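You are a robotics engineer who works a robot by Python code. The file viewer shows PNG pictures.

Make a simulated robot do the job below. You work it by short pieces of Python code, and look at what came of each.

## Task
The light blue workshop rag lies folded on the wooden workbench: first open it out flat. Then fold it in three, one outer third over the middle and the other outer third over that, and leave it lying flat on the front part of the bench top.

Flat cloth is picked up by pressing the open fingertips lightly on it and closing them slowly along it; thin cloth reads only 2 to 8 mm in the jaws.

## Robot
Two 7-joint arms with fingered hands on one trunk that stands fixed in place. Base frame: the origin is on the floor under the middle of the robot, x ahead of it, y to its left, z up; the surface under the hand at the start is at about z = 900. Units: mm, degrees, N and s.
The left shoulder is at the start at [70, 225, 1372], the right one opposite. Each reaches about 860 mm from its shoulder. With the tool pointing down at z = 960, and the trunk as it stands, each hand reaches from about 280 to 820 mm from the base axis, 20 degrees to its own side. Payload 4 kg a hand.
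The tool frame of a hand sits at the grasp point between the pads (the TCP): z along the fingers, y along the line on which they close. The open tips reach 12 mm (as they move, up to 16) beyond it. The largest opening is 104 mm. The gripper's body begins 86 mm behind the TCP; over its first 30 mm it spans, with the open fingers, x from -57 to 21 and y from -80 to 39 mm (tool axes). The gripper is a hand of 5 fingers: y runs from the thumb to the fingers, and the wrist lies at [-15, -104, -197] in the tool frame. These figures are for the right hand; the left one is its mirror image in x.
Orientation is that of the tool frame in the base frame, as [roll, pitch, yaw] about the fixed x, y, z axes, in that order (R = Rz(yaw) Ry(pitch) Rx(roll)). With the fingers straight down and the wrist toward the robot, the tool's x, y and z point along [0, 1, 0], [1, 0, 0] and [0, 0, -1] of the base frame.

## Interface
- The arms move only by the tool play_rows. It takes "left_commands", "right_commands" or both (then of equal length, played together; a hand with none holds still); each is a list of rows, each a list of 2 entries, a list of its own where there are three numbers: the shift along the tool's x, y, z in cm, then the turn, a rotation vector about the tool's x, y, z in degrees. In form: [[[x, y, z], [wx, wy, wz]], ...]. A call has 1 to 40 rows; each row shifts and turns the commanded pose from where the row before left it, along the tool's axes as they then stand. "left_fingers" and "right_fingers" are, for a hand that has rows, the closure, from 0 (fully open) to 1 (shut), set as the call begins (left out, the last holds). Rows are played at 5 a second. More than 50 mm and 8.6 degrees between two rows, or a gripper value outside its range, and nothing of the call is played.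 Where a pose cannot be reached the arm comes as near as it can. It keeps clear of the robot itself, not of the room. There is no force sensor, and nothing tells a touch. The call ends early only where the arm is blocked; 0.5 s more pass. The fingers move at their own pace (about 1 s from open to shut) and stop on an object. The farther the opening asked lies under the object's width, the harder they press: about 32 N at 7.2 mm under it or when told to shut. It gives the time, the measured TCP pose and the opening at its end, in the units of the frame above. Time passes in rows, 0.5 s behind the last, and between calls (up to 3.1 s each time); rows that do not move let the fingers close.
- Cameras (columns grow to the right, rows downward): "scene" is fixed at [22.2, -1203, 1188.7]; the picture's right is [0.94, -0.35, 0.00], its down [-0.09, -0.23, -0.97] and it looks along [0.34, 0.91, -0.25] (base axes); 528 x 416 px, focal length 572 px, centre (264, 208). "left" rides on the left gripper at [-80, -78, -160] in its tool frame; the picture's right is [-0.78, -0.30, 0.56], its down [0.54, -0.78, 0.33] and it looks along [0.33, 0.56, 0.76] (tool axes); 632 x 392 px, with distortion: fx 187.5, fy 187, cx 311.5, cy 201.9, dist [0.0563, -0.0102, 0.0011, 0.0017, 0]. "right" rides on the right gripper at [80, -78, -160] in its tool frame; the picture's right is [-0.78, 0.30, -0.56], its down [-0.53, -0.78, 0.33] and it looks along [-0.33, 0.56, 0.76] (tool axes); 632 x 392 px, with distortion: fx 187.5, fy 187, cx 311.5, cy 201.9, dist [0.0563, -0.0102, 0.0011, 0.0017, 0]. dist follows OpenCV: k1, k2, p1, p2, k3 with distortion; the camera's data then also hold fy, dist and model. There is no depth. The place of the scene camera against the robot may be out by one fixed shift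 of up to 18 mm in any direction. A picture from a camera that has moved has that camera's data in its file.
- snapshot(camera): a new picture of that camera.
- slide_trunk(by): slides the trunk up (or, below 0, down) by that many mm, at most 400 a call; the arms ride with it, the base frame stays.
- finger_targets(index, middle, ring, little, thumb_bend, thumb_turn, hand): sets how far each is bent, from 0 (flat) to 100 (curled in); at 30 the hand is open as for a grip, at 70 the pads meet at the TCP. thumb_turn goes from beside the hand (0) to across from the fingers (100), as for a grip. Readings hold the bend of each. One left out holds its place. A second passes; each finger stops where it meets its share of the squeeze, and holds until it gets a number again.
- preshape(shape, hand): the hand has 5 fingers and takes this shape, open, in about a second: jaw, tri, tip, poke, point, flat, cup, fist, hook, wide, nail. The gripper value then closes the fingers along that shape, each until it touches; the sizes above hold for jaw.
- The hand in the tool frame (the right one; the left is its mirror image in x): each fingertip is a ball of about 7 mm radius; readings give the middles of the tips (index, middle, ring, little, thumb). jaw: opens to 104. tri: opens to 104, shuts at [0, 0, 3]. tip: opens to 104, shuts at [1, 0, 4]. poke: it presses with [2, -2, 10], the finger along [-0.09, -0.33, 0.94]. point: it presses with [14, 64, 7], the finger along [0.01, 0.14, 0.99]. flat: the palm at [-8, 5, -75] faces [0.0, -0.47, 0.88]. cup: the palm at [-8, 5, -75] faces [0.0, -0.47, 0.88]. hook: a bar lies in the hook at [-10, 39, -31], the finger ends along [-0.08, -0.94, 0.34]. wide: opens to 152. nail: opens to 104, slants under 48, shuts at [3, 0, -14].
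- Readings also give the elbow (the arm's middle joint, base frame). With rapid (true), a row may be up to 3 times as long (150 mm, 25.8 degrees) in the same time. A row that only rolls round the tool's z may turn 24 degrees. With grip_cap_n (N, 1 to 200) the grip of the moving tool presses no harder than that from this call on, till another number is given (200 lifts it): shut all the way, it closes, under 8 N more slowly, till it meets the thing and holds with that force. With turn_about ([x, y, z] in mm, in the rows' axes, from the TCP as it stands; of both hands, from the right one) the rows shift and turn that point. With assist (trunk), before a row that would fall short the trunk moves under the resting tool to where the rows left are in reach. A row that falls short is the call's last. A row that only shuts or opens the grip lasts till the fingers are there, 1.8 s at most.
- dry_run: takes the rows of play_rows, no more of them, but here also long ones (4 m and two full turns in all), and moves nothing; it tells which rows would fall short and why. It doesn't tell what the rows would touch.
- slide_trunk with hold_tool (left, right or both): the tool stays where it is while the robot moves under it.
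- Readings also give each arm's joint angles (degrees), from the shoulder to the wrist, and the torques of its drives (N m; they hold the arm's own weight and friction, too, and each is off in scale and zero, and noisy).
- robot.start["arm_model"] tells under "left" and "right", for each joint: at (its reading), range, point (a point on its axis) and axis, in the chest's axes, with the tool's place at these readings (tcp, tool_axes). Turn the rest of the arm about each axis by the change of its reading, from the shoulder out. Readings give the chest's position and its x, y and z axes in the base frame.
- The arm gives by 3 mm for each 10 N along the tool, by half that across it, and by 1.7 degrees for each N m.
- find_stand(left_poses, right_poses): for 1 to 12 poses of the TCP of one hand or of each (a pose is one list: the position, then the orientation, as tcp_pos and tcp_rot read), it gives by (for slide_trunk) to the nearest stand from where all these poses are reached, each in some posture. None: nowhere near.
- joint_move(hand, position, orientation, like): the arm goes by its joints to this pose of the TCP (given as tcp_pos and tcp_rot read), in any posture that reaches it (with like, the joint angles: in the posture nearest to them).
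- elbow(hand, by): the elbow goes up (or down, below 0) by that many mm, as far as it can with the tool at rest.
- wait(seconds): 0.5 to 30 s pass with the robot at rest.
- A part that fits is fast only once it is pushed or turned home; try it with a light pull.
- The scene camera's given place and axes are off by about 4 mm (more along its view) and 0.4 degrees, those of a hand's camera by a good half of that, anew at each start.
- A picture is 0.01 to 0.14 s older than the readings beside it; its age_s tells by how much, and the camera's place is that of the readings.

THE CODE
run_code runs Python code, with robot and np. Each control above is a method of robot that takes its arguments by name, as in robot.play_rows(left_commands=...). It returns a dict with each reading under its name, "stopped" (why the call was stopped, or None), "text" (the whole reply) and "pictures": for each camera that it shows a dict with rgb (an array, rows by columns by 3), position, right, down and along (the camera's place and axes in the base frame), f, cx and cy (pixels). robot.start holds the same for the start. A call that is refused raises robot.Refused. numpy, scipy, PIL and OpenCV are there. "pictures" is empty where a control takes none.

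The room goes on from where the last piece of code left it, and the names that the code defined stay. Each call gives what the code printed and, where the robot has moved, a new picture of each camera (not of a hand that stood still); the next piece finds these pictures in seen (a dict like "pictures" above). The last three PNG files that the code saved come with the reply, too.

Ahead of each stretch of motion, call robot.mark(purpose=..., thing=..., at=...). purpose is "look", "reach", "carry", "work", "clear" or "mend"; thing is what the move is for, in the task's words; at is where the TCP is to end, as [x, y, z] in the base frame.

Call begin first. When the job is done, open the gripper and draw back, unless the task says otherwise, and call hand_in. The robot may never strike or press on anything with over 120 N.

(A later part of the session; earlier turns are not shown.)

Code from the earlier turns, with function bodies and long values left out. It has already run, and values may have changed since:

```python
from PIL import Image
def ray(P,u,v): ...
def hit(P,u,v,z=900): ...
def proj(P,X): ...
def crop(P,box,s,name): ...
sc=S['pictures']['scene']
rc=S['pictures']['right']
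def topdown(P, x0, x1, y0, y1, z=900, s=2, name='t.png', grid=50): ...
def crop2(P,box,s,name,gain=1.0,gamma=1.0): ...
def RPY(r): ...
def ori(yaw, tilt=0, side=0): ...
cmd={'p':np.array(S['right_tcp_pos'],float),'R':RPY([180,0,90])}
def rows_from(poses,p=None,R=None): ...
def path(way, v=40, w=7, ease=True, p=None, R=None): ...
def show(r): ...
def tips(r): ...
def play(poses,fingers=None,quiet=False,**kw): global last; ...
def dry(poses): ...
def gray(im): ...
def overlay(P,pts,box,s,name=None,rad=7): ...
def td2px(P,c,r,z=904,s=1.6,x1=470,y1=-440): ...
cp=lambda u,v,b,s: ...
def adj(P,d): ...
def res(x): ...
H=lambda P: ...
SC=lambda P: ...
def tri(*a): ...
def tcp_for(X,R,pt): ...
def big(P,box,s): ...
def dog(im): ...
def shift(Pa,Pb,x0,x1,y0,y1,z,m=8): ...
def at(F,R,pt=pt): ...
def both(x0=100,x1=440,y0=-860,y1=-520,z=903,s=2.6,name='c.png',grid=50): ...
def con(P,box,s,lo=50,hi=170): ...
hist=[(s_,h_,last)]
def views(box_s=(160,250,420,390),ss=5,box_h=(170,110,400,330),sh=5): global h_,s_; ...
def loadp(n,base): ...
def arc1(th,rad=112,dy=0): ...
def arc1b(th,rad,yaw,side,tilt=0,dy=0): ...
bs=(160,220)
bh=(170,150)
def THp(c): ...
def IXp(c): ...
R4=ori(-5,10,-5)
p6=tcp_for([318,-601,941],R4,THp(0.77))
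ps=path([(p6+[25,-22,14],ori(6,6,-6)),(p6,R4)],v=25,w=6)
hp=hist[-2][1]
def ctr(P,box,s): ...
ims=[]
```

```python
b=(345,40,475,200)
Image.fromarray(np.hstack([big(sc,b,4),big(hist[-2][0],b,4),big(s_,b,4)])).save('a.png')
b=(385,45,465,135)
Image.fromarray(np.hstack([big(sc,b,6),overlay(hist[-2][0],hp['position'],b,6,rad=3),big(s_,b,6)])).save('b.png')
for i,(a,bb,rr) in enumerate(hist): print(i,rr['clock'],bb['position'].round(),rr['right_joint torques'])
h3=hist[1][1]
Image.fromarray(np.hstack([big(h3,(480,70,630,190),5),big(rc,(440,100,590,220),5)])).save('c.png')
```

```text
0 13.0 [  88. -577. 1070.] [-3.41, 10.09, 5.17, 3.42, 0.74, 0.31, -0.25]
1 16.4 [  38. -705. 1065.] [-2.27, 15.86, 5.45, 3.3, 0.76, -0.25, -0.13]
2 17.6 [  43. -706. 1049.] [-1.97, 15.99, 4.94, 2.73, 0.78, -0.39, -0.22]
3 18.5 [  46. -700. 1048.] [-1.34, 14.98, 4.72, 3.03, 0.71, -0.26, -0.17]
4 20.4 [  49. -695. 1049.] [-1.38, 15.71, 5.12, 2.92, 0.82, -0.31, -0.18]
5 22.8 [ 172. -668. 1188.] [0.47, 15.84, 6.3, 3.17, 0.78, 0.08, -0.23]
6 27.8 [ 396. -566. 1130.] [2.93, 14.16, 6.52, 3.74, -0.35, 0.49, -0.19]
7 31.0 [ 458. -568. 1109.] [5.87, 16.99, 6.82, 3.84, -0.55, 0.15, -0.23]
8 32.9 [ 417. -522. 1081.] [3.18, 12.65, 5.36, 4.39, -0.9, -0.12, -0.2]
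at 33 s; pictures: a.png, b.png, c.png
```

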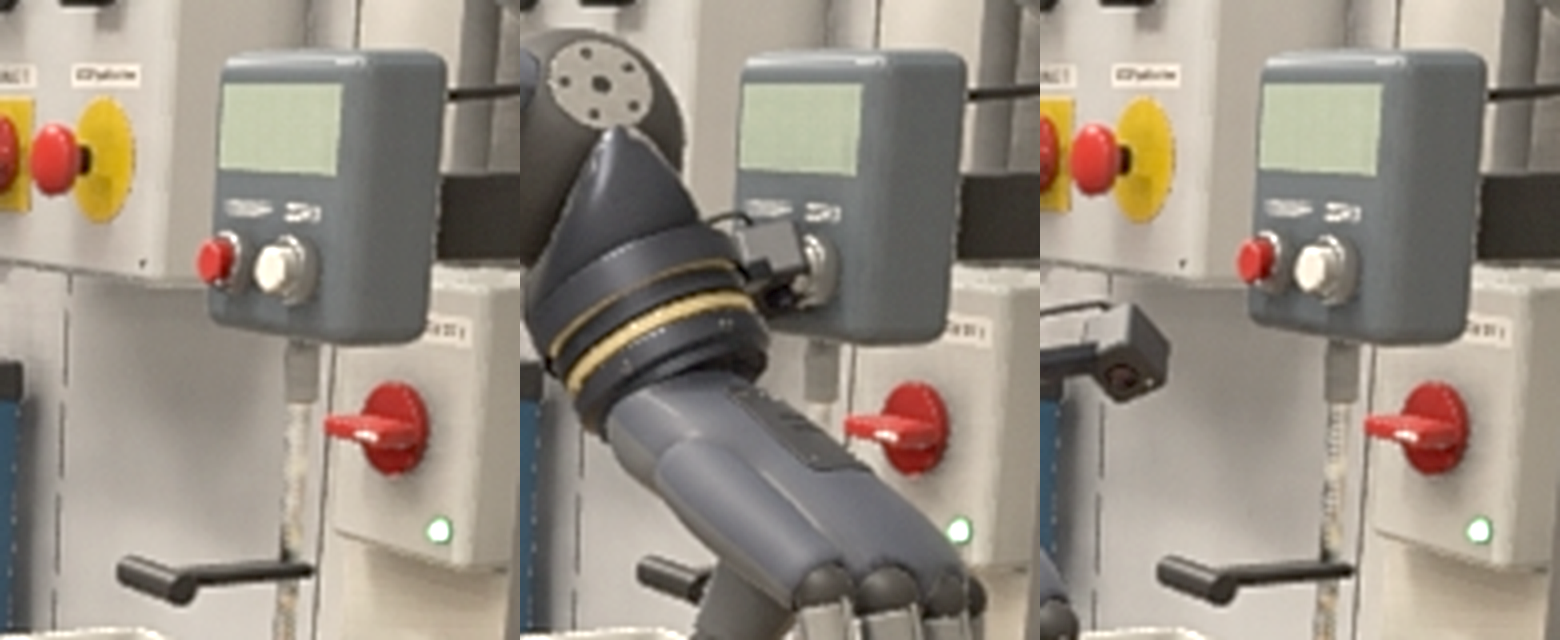

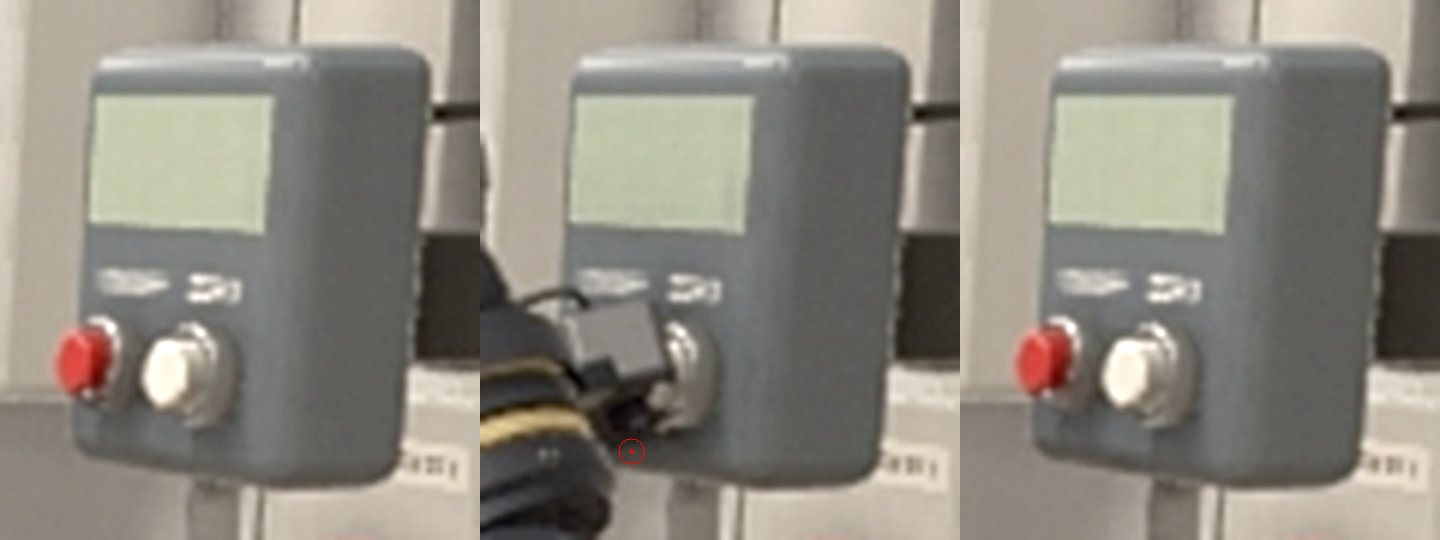

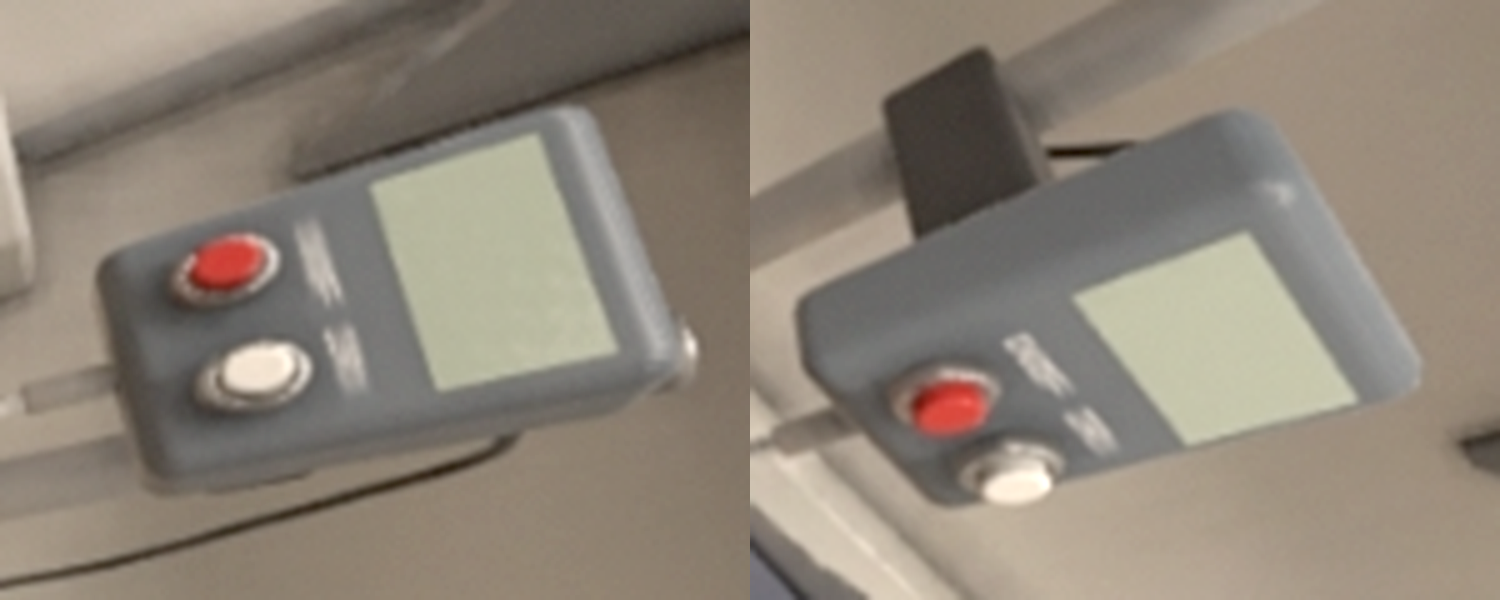

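```python
BOX={'gauge':([460,-592,1098],[525,-508,1195]),'lever':([428,-572,1012],[505,-526,1028]),'granite':([420,-627,900],[640,-465,952]),'tray':([180,-1050,900],[300,-875,945]),'cyl':([305,-464,900],[338,-430,930]),'stamp':([185,-365,900],[235,-310,985]),'demag':([518,-930,900],[700,-725,990])}
HP=[((80,-78,-160),10),((84,-86,-172),20),((45,-85,-165),14),((-15,-104,-197),48),((-15,-70,-145),42),((-18,-30,-100),42),((-15,5,-85),35)]
def handpts(c):
    g=7.5+52*(1-c); o=[]
    for x,z in ((6,4),(-11,4),(-28,0),(-43,-13)):
        o+= [((x,g,z),8),((x,min(g+26,66),z-33),10),((x,30+g*0.3,z-62),12)]
    o+=[((0,-g,3),8),((0,-g*0.7-20,-25),11),((0,-45,-60),16)]
    return HP+o
def clear(poses,c=1.0,pr=True):
    best={}
    for p,R in poses:
        for pt_,rad in handpts(c):
            X=p+R.apply(pt_)
            for k,(lo,hi) in BOX.items():
                d=np.linalg.norm(np.maximum(0,np.maximum(np.array(lo)-X,X-np.array(hi))))-rad
                if d<best.get(k,(1e9,))[0]: best[k]=(round(d),pt_)
    if pr: print({k:v for k,v in best.items() if v[0]<60})
    return min(v[0] for v in best.values())
c0=cmd['p'].copy(); p7=c0+[-4.3,-1.2,-18]
ps=[(c0+[-3,-0.6,-5],R4),(p7+[0,0,6],R4),(p7+[0,0,2.5],R4),(p7,R4)]
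assert clear(ps,0.77)>12
robot.mark(purpose="reach",thing="upper free corner of the rag",at=p7.round().tolist())
r=play(ps)
views(box_s=(270,245,390,320),ss=11,box_h=(240,190,350,300),sh=10)
```

```text
{'gauge': (19, (84, -86, -172)), 'lever': (29, (84, -86, -172))}
t 33.9 stopped None tcp [314.0, -619.1, 929.1] [170.2, 4.6, -5.7] w 23.9 cmd [ 312.3 -621.1  929.4]
  joints [-17.7, 45.3, 10.0, 97.9, -0.3, -92.8, 93.2] elbow [19.2, -461.5, 1145.4] chest [-0.7, -0.5, 1371.7]
  torq [3.83, 12.43, 5.22, 4.08, -0.93, -0.18, -0.14] bend [61.0, 61.0, 61.0, 61.0, 61.0, 100.0]
  tips(base) [[317.9, -639.1, 928.3], [302.0, -637.9, 928.4], [284.1, -635.0, 934.4], [271.8, -634.9, 949.4], [315.7, -600.4, 922.7]]
at 34 s; pictures: scene, right, a.png, b.png
```

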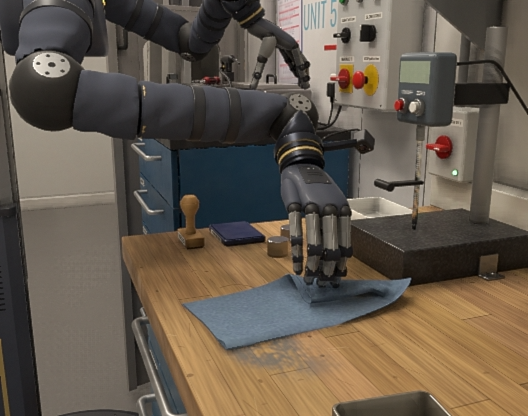

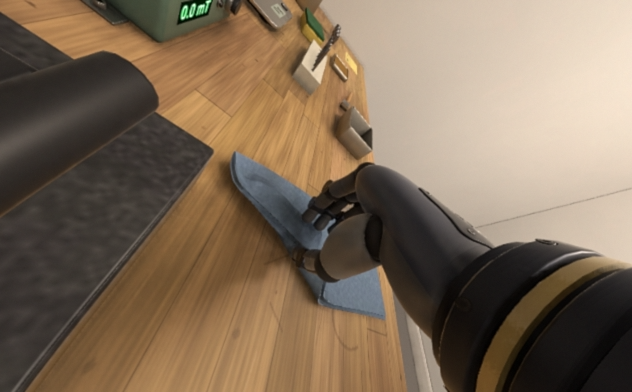

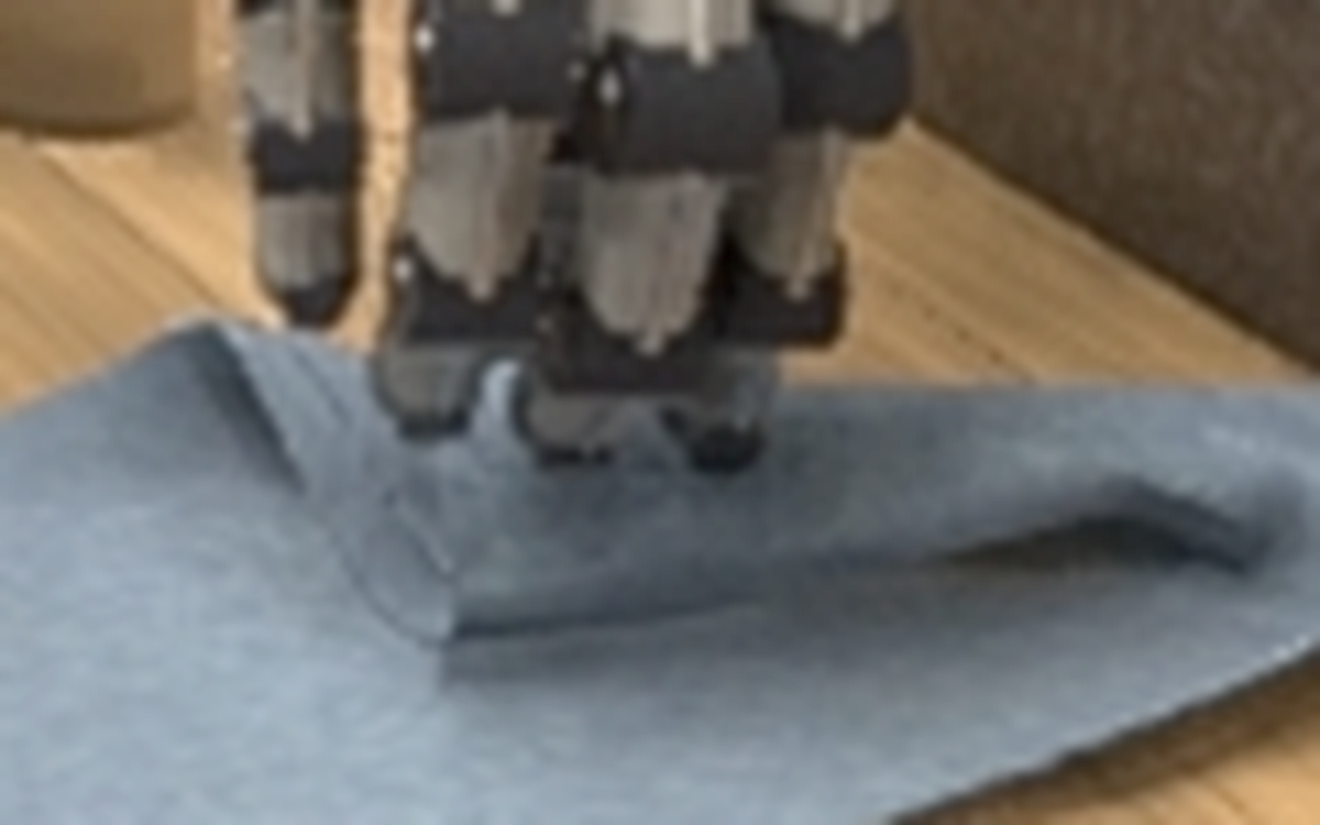

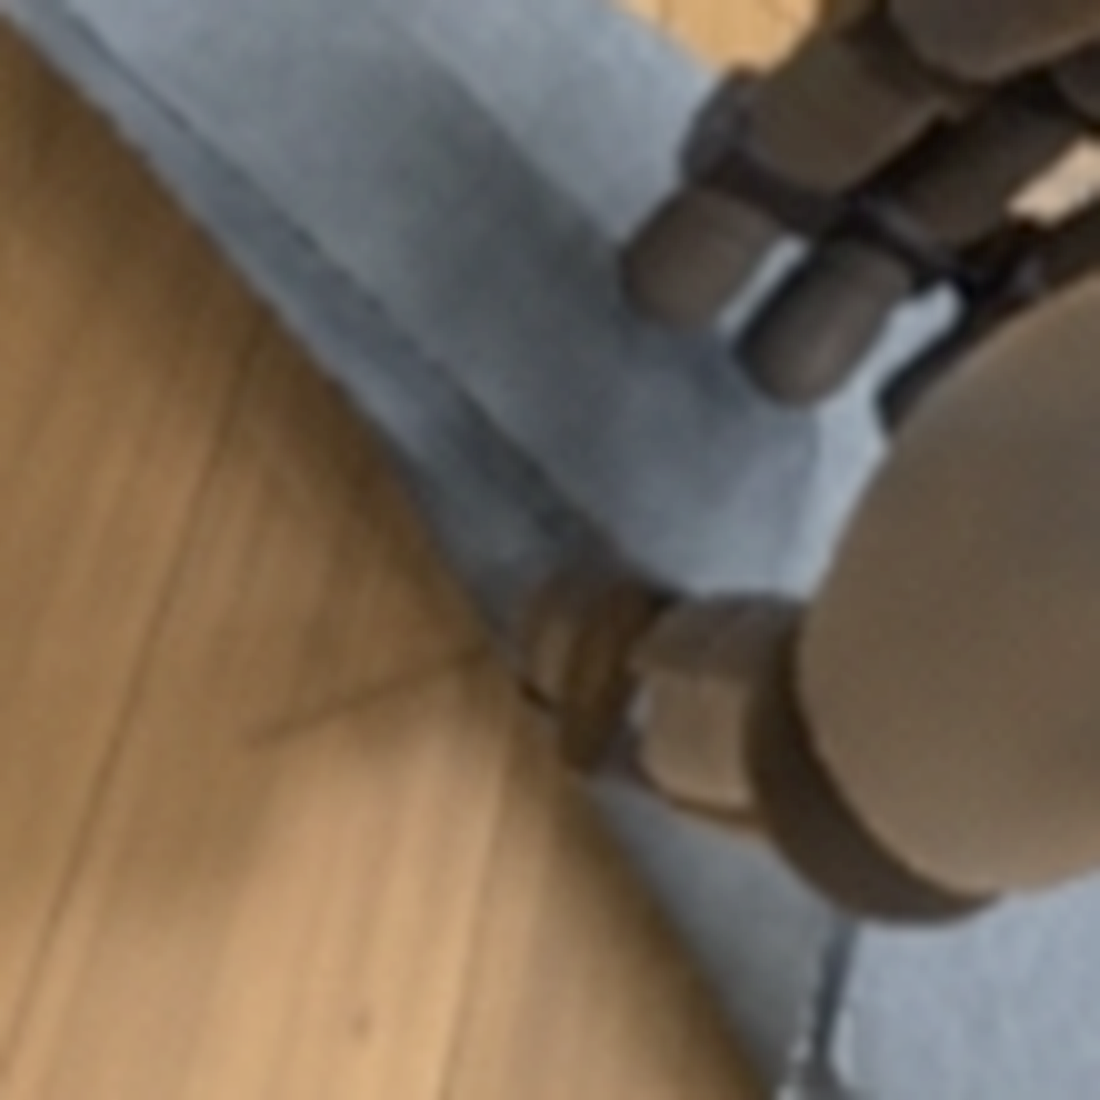

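```python
robot.mark(purpose="work",thing="upper free corner of the rag",at=[310,-630,926])
c0=cmd['p'].copy()
r=play([(c0+[0.2,0.5,-2.5],R4),(c0+[0.2,0.5,-5],R4)])
views(box_s=(270,245,390,320),ss=11,box_h=(240,190,350,300),sh=10)
```

```text
t 34.7 stopped None tcp [312.4, -618.8, 922.5] [170.2, 4.6, -5.7] w 23.9 cmd [ 312.5 -620.6  924.4]
  joints [-17.5, 44.8, 9.5, 97.1, -0.8, -92.1, 93.5] elbow [18.3, -457.3, 1146.6] chest [-0.9, -0.5, 1371.7]
  torq [3.8, 12.51, 5.25, 4.24, -0.9, -0.2, -0.15] bend [61.0, 61.0, 61.0, 61.0, 61.0, 100.0]
  tips(base) [[316.3, -638.8, 921.7], [300.4, -637.6, 921.8], [282.5, -634.7, 927.8], [270.2, -634.6, 942.8], [314.1, -600.1, 916.1]]
at 35 s; pictures: scene, right, a.png, b.png
```

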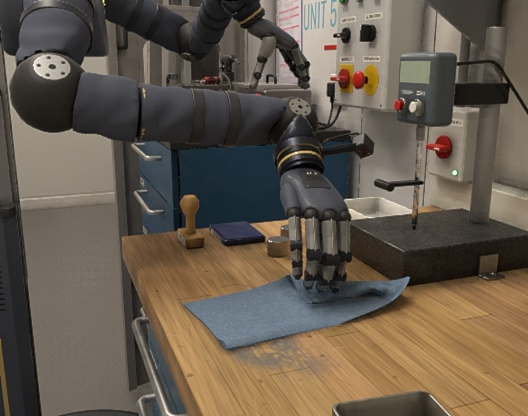

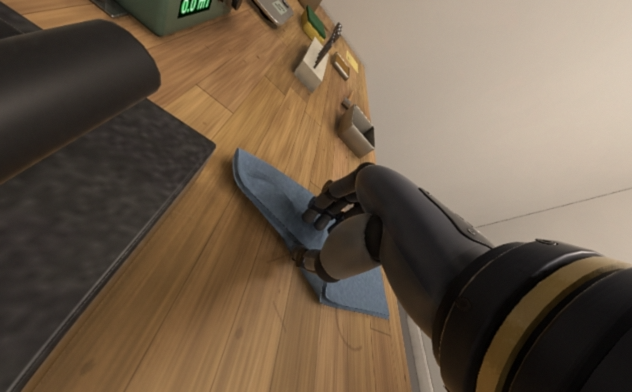

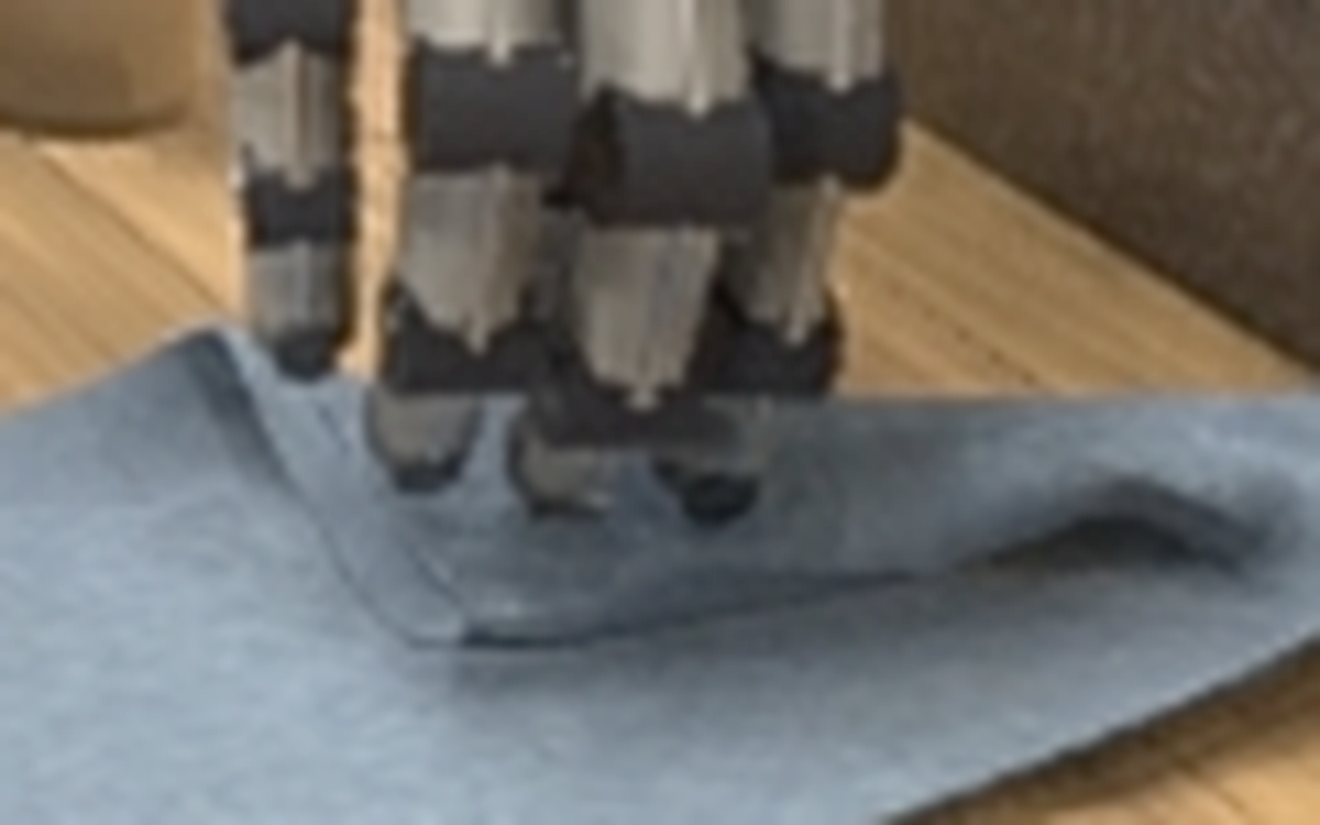

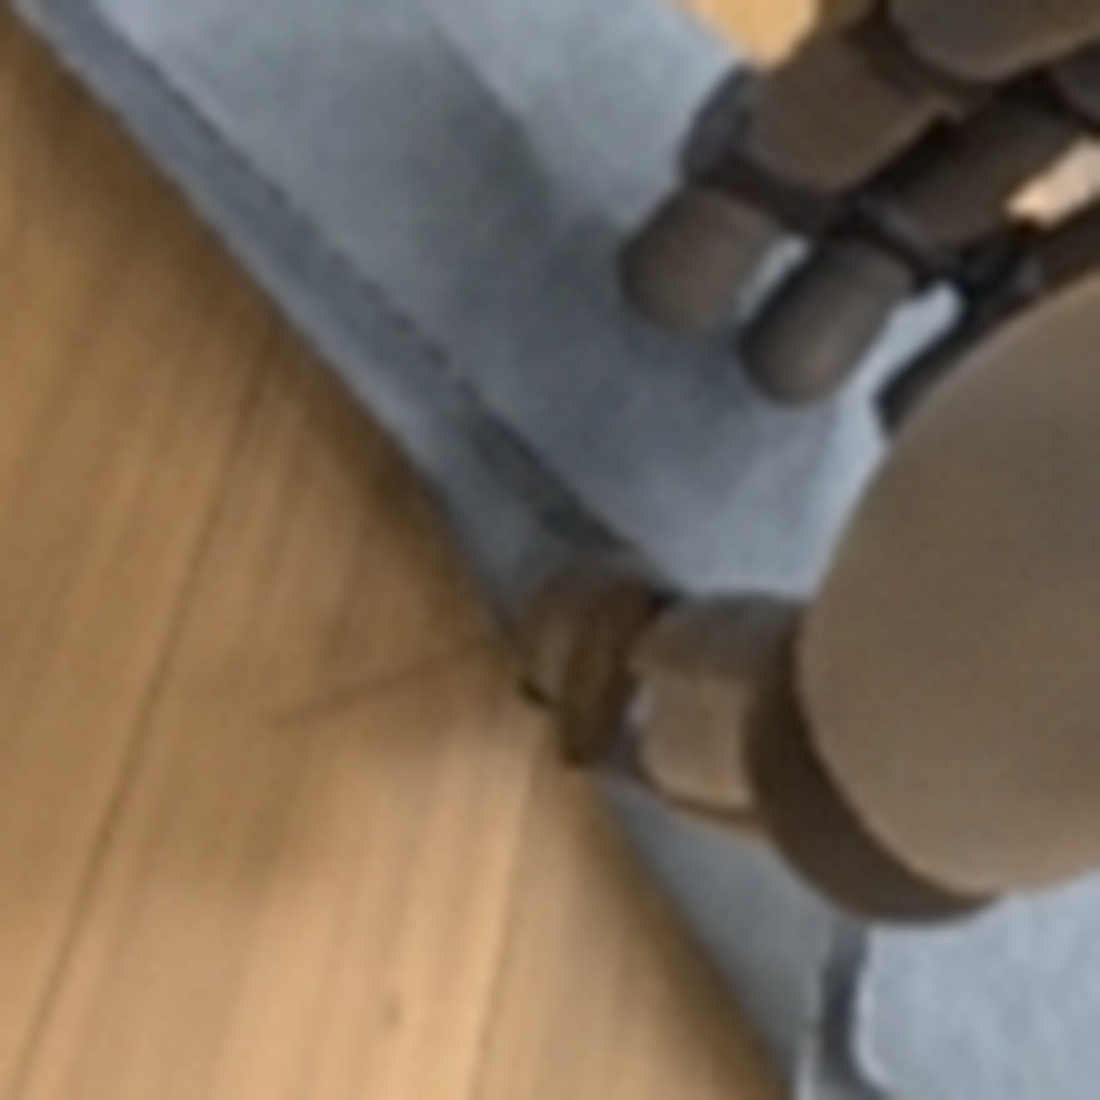

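```python
def plane(P,uv1,uv2):
    o,d1=ray(P,*uv1); _,d2=ray(P,*uv2); n=np.cross(d1,d2); return n/np.linalg.norm(n),o
def edge3(P,uvs,Q,q1,q2):
    n,o=plane(Q,q1,q2); out=[]
    for uv in uvs:
        c,d=ray(P,*uv); out.append((c+d*((o-c)@n)/(d@n)).round(1).tolist())
    return out
bh=(240,190);bs=(270,245)
print('now',edge3(h_,[cp(300,222,bh,10),cp(500,412,bh,10),cp(620,535,bh,10)],s_,cp(490,392,bs,11),cp(900,400,bs,11)))
print('before',edge3(hist[-2][1],[cp(300,232,bh,10),cp(500,425,bh,10),cp(620,550,bh,10)],hist[-2][0],cp(495,365,bs,11),cp(900,386,bs,11)))
Image.fromarray(np.hstack([ctr(hist[-2][1],(265,215,330,280),12),ctr(h_,(265,215,330,280),12)])).save('a.png')
Image.fromarray(np.vstack([con(hist[i][0],(285,268,365,310),16,40,180) for i in (-2,-1)])).save('b.png')
```

```text
now [[358.1, -622.0, 917.5], [333.1, -613.6, 918.4], [317.0, -607.5, 918.8]]
before [[358.1, -623.0, 919.3], [332.9, -613.6, 920.8], [316.8, -607.0, 921.6]]
at 35 s; pictures: a.png, b.png
```

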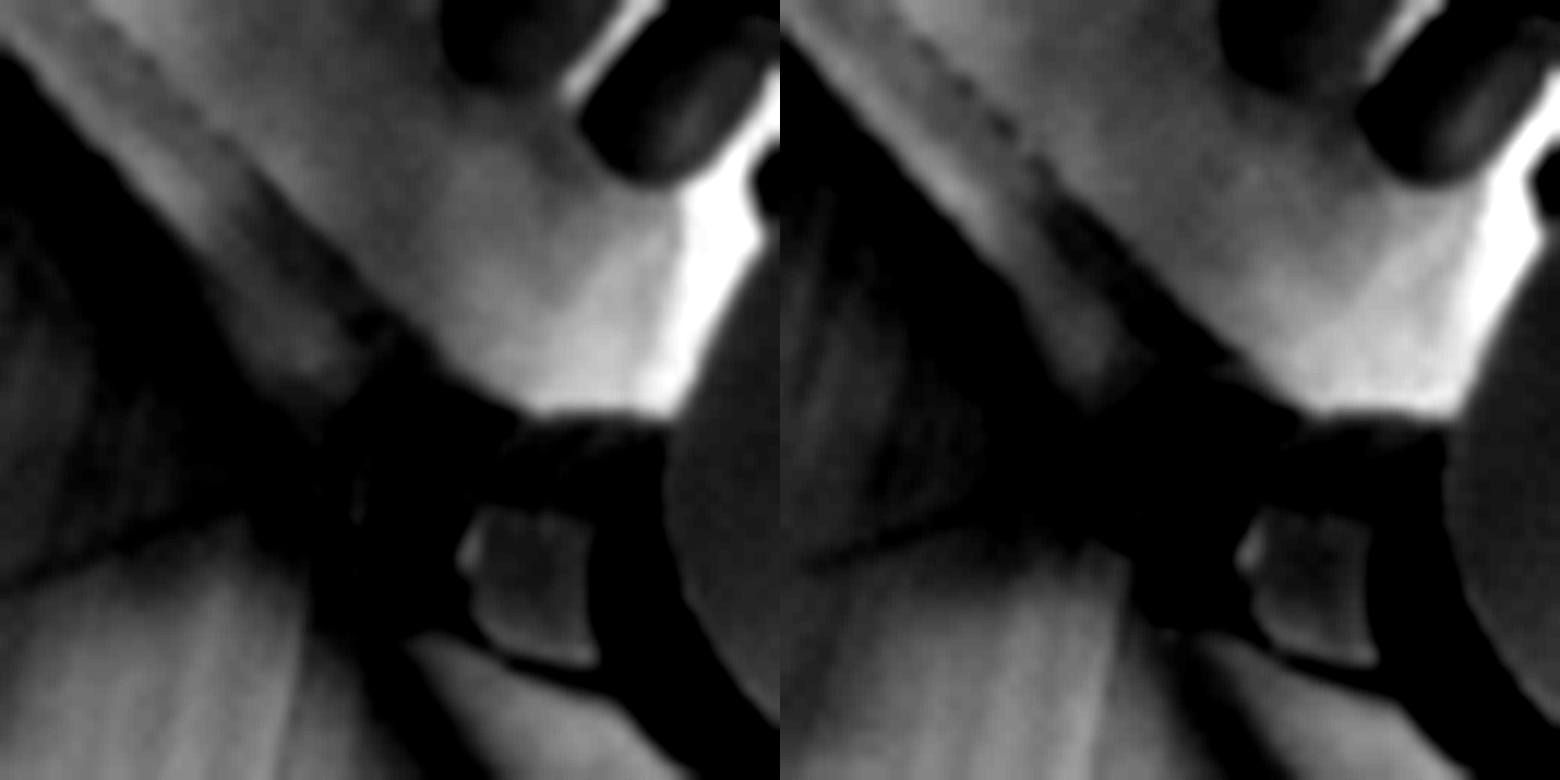

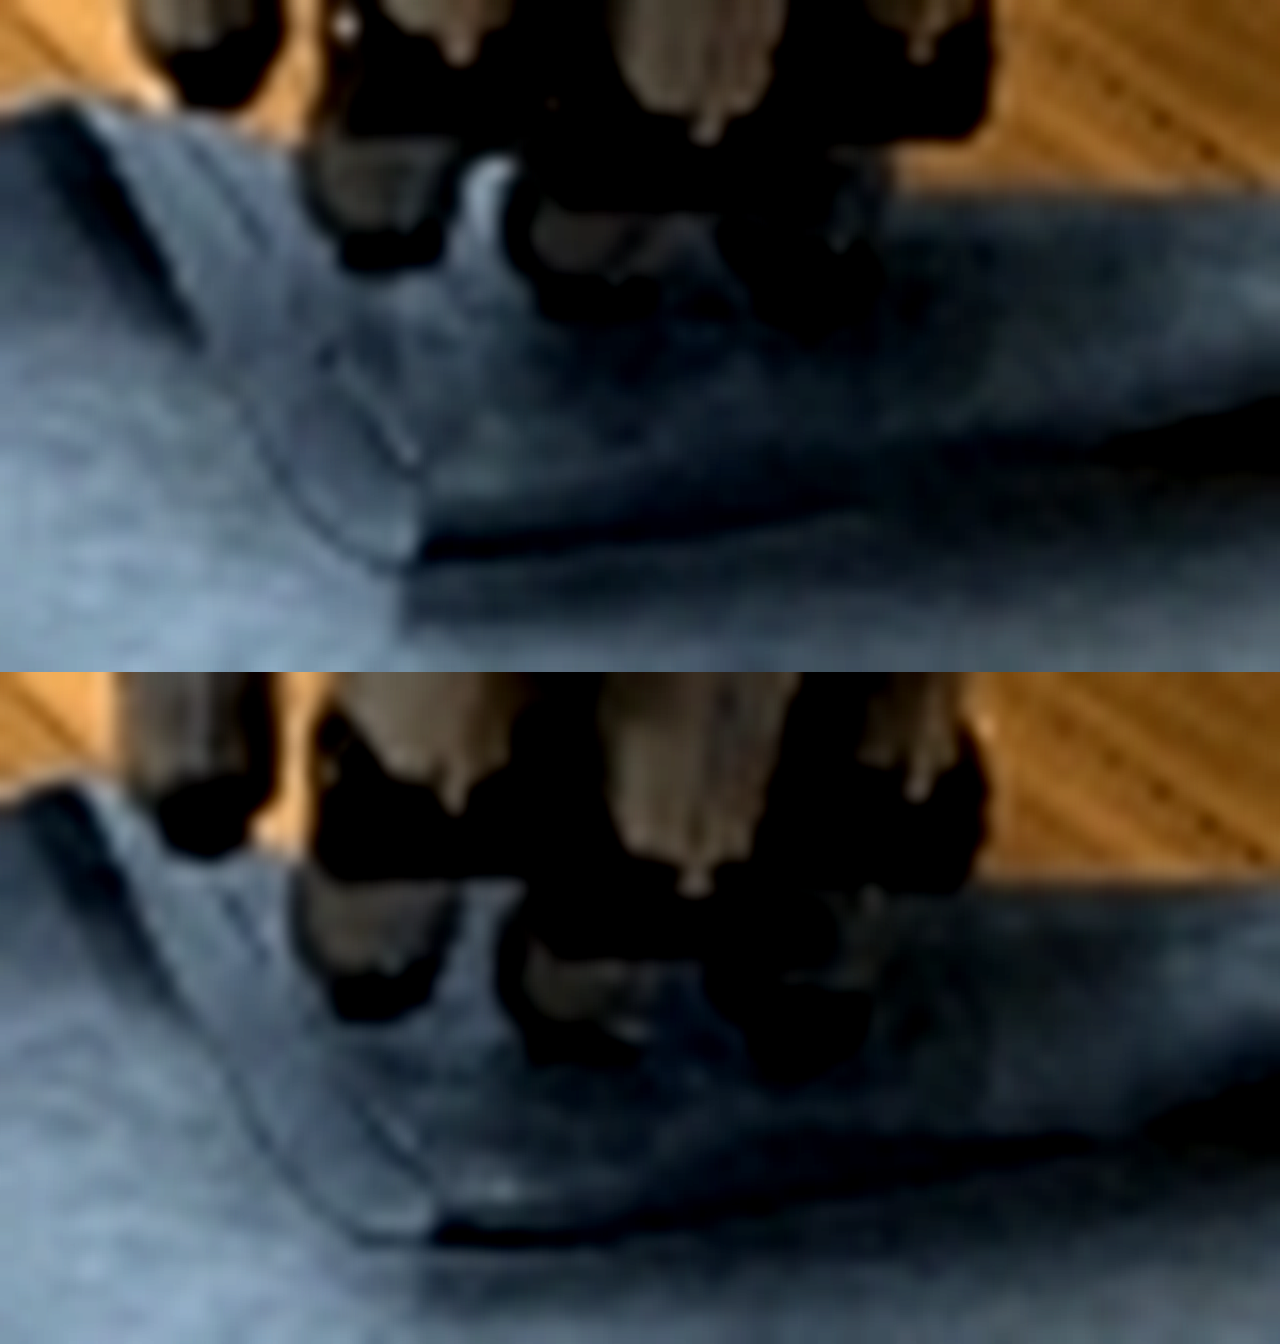

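```python
ey=R4.apply([0,1,0]); ey[2]=0; ey/=np.linalg.norm(ey)
c0=cmd['p'].copy()
r=play([(c0+ey*4.2+[0,0,0.3],R4)],fingers=0.85)
views(box_s=(270,245,390,320),ss=11,box_h=(240,190,350,300),sh=10)
```

```text
t 35.4 stopped None tcp [311.2, -624.3, 924.1] [170.2, 4.6, -5.7] w 20.0 cmd [ 312.1 -624.8  924.7]
  joints [-17.6, 45.1, 10.0, 96.7, -0.5, -91.7, 93.1] elbow [19.1, -462.7, 1146.7] chest [-0.9, -0.6, 1371.7]
  torq [3.56, 12.89, 5.34, 4.26, -0.86, -0.22, -0.15] bend [65.0, 64.0, 66.0, 66.0, 64.0, 100.0]
  tips(base) [[315.3, -640.0, 922.9], [298.6, -640.0, 924.7], [282.2, -634.5, 928.3], [268.3, -632.4, 941.3], [313.2, -613.6, 920.6]]
at 36 s; pictures: scene, right, a.png, b.png
```

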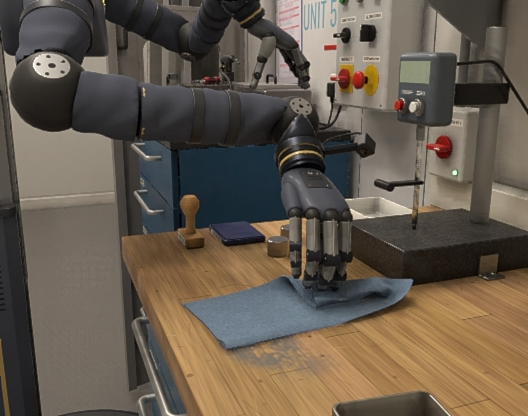

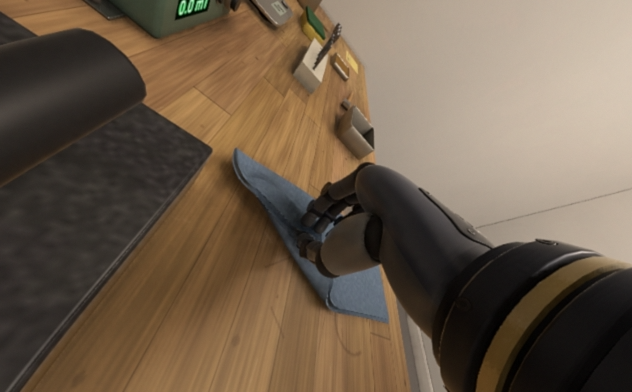

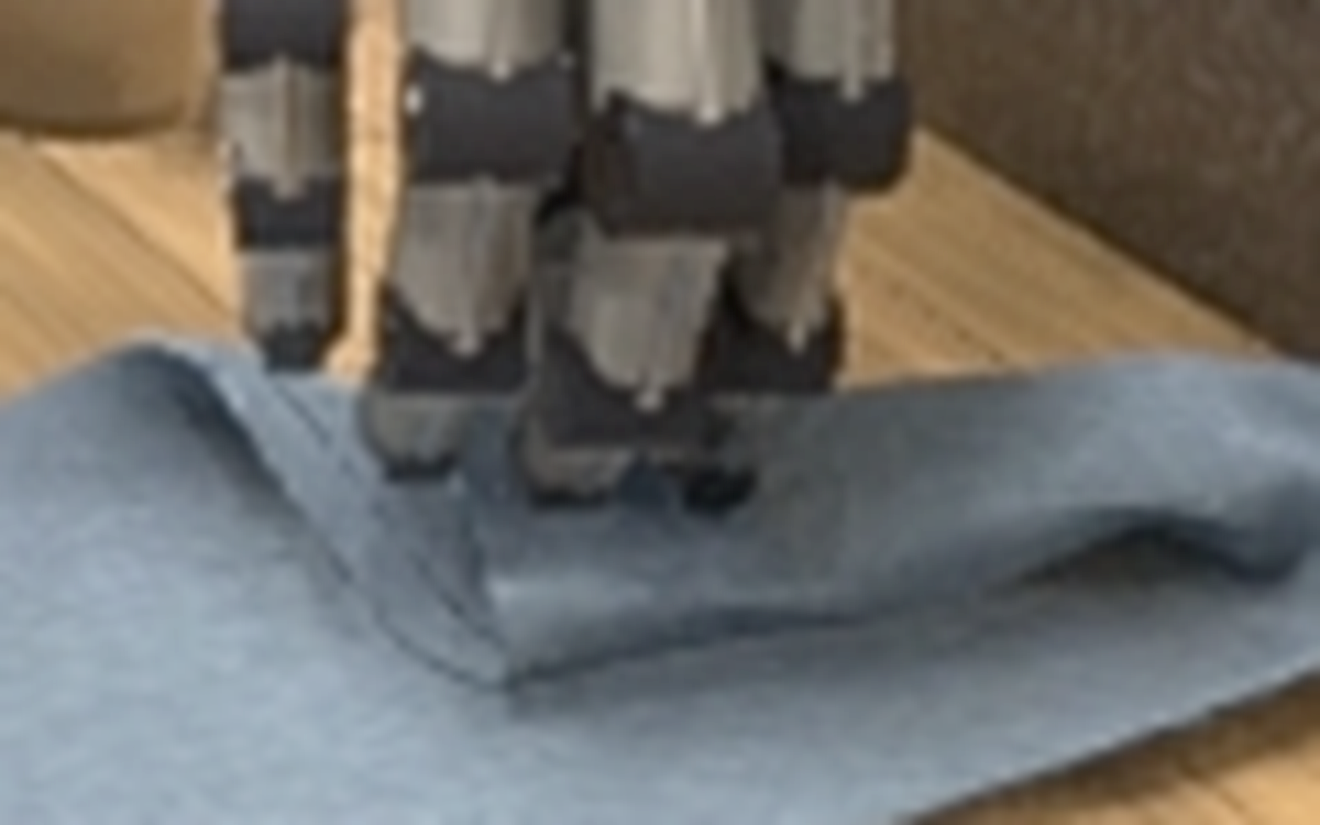

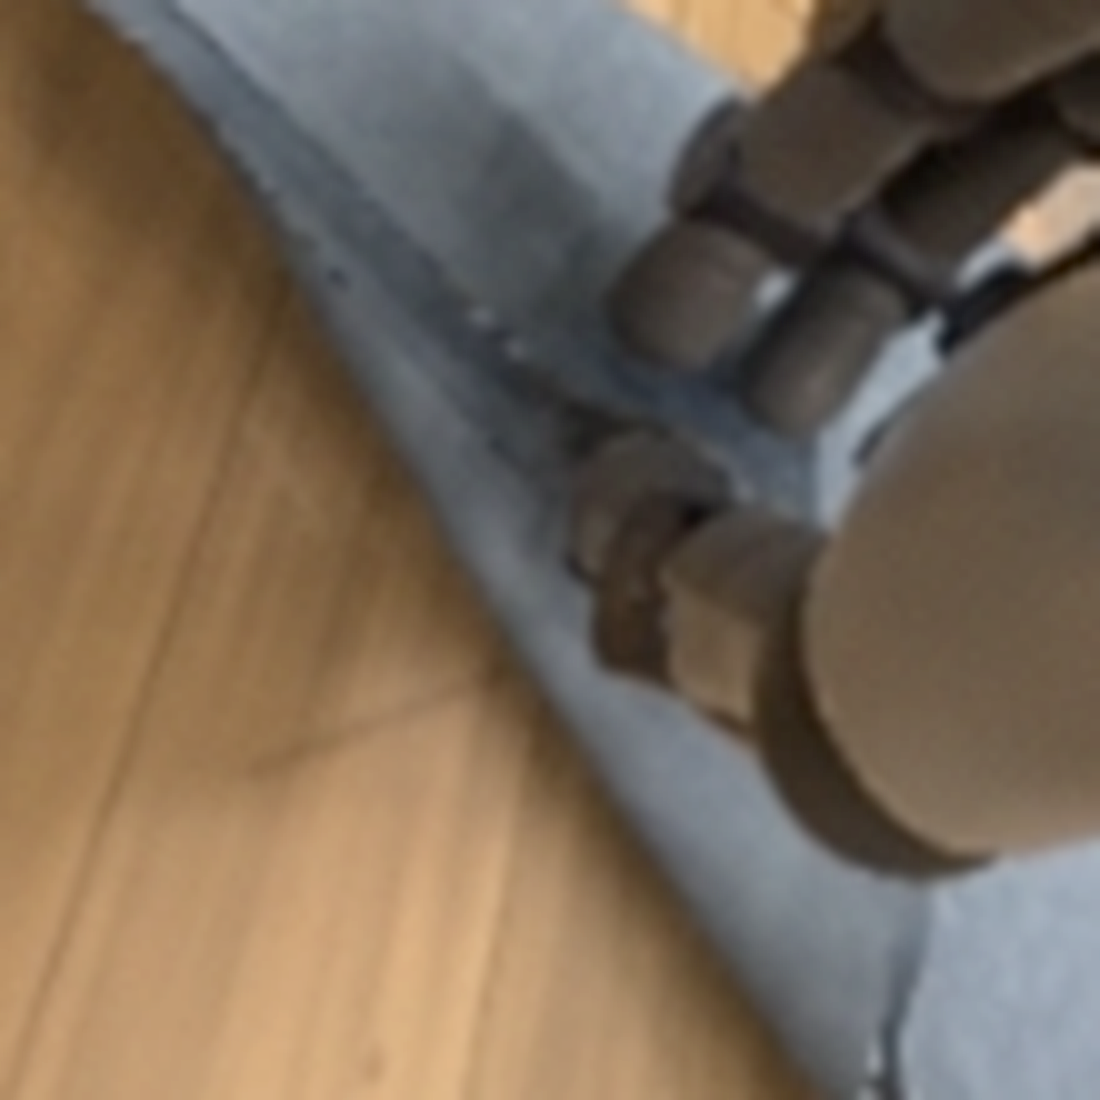

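```python
c0=cmd['p'].copy()
r=play([(c0+ey*1.5+[0,0,-1],R4),(c0+ey*2+[0,0,-1],R4),(c0+ey*2+[0,0,-1],R4)],fingers=1.0,grip_cap_n=6)
views(box_s=(270,245,390,320),ss=11,box_h=(240,190,350,300),sh=10)
```

```text
t 36.9 stopped None tcp [311.9, -625.9, 923.0] [170.2, 4.6, -5.7] w 13.9 cmd [ 312.  -626.8  923.7]
  joints [-17.6, 45.1, 10.0, 96.2, -0.5, -91.2, 93.1] elbow [19.1, -462.7, 1146.7] chest [-0.8, -0.5, 1371.7]
  torq [3.04, 13.44, 5.43, 4.34, -0.85, -0.21, -0.17] bend [68.0, 66.0, 68.0, 68.0, 65.0, 100.0]
  tips(base) [[317.0, -637.7, 920.4], [299.2, -638.1, 923.3], [283.4, -632.5, 927.4], [268.2, -631.5, 940.2], [313.9, -620.3, 920.4]]
at 37 s; pictures: scene, right, a.png, b.png
```

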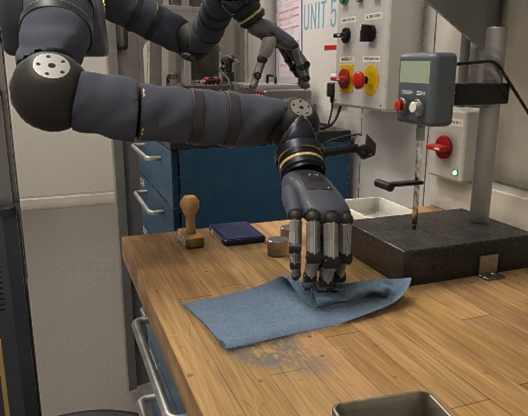

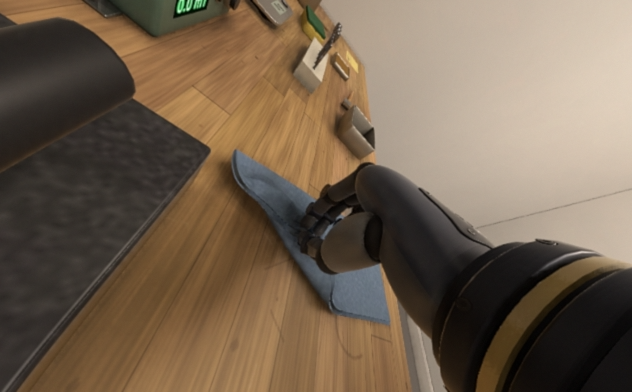

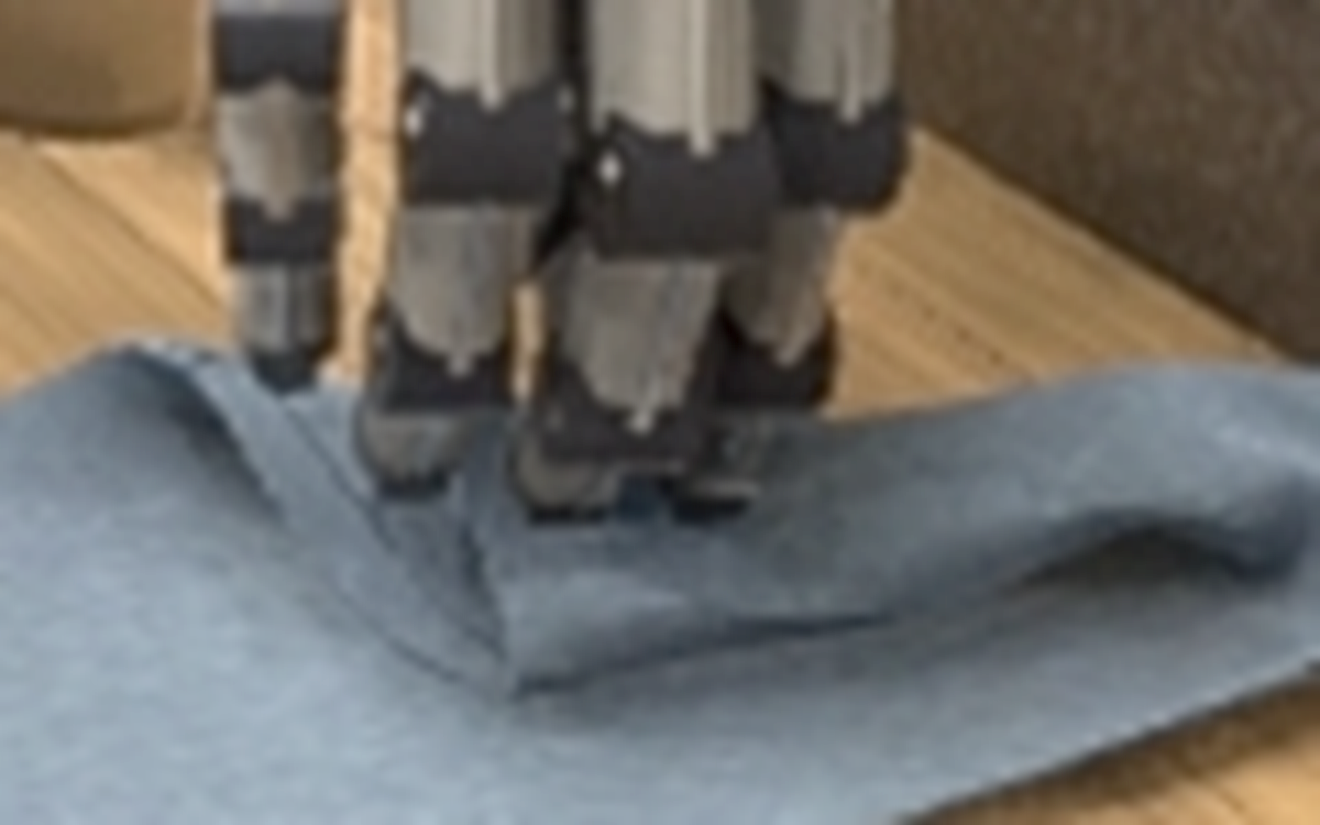

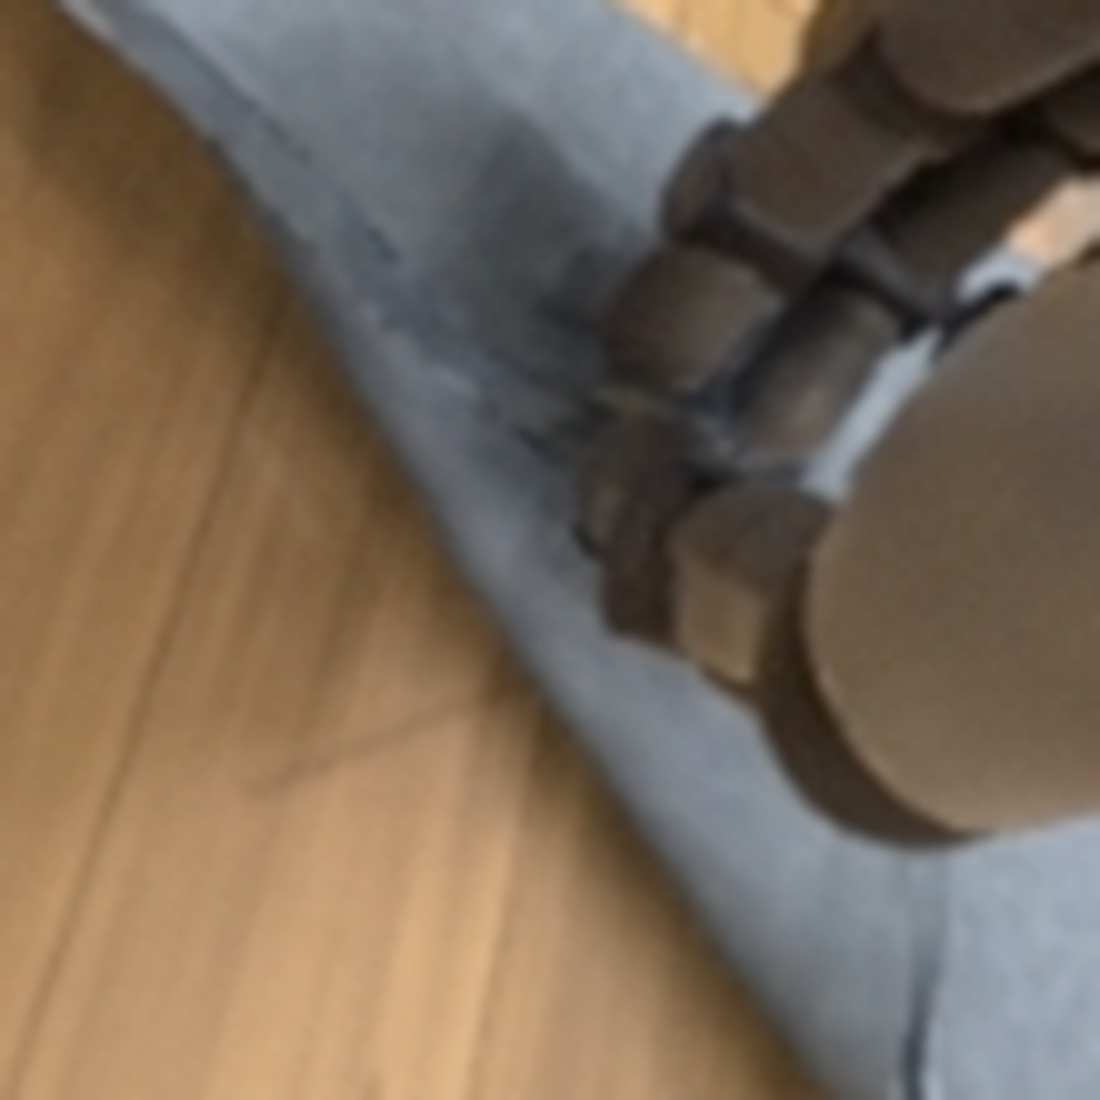

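```python
r=play([(cmd['p'],R4)],fingers=1.0)
views(box_s=(270,245,390,320),ss=11,box_h=(240,190,350,300),sh=10)
```

```text
t 37.9 stopped None tcp [311.9, -625.9, 923.0] [170.2, 4.6, -5.7] w 9.5 cmd [ 312.  -626.8  923.7]
  joints [-17.7, 45.1, 10.0, 96.2, -0.5, -91.2, 93.1] elbow [19.1, -462.7, 1146.7] chest [-0.8, -0.5, 1371.7]
  torq [3.54, 12.87, 5.42, 4.26, -0.83, -0.18, -0.18] bend [69.0, 68.0, 70.0, 69.0, 67.0, 100.0]
  tips(base) [[316.3, -636.9, 921.1], [299.0, -636.2, 922.2], [283.1, -631.0, 926.8], [269.4, -629.6, 939.6], [313.3, -622.3, 920.5]]
at 38 s; pictures: scene, right, a.png, b.png
```

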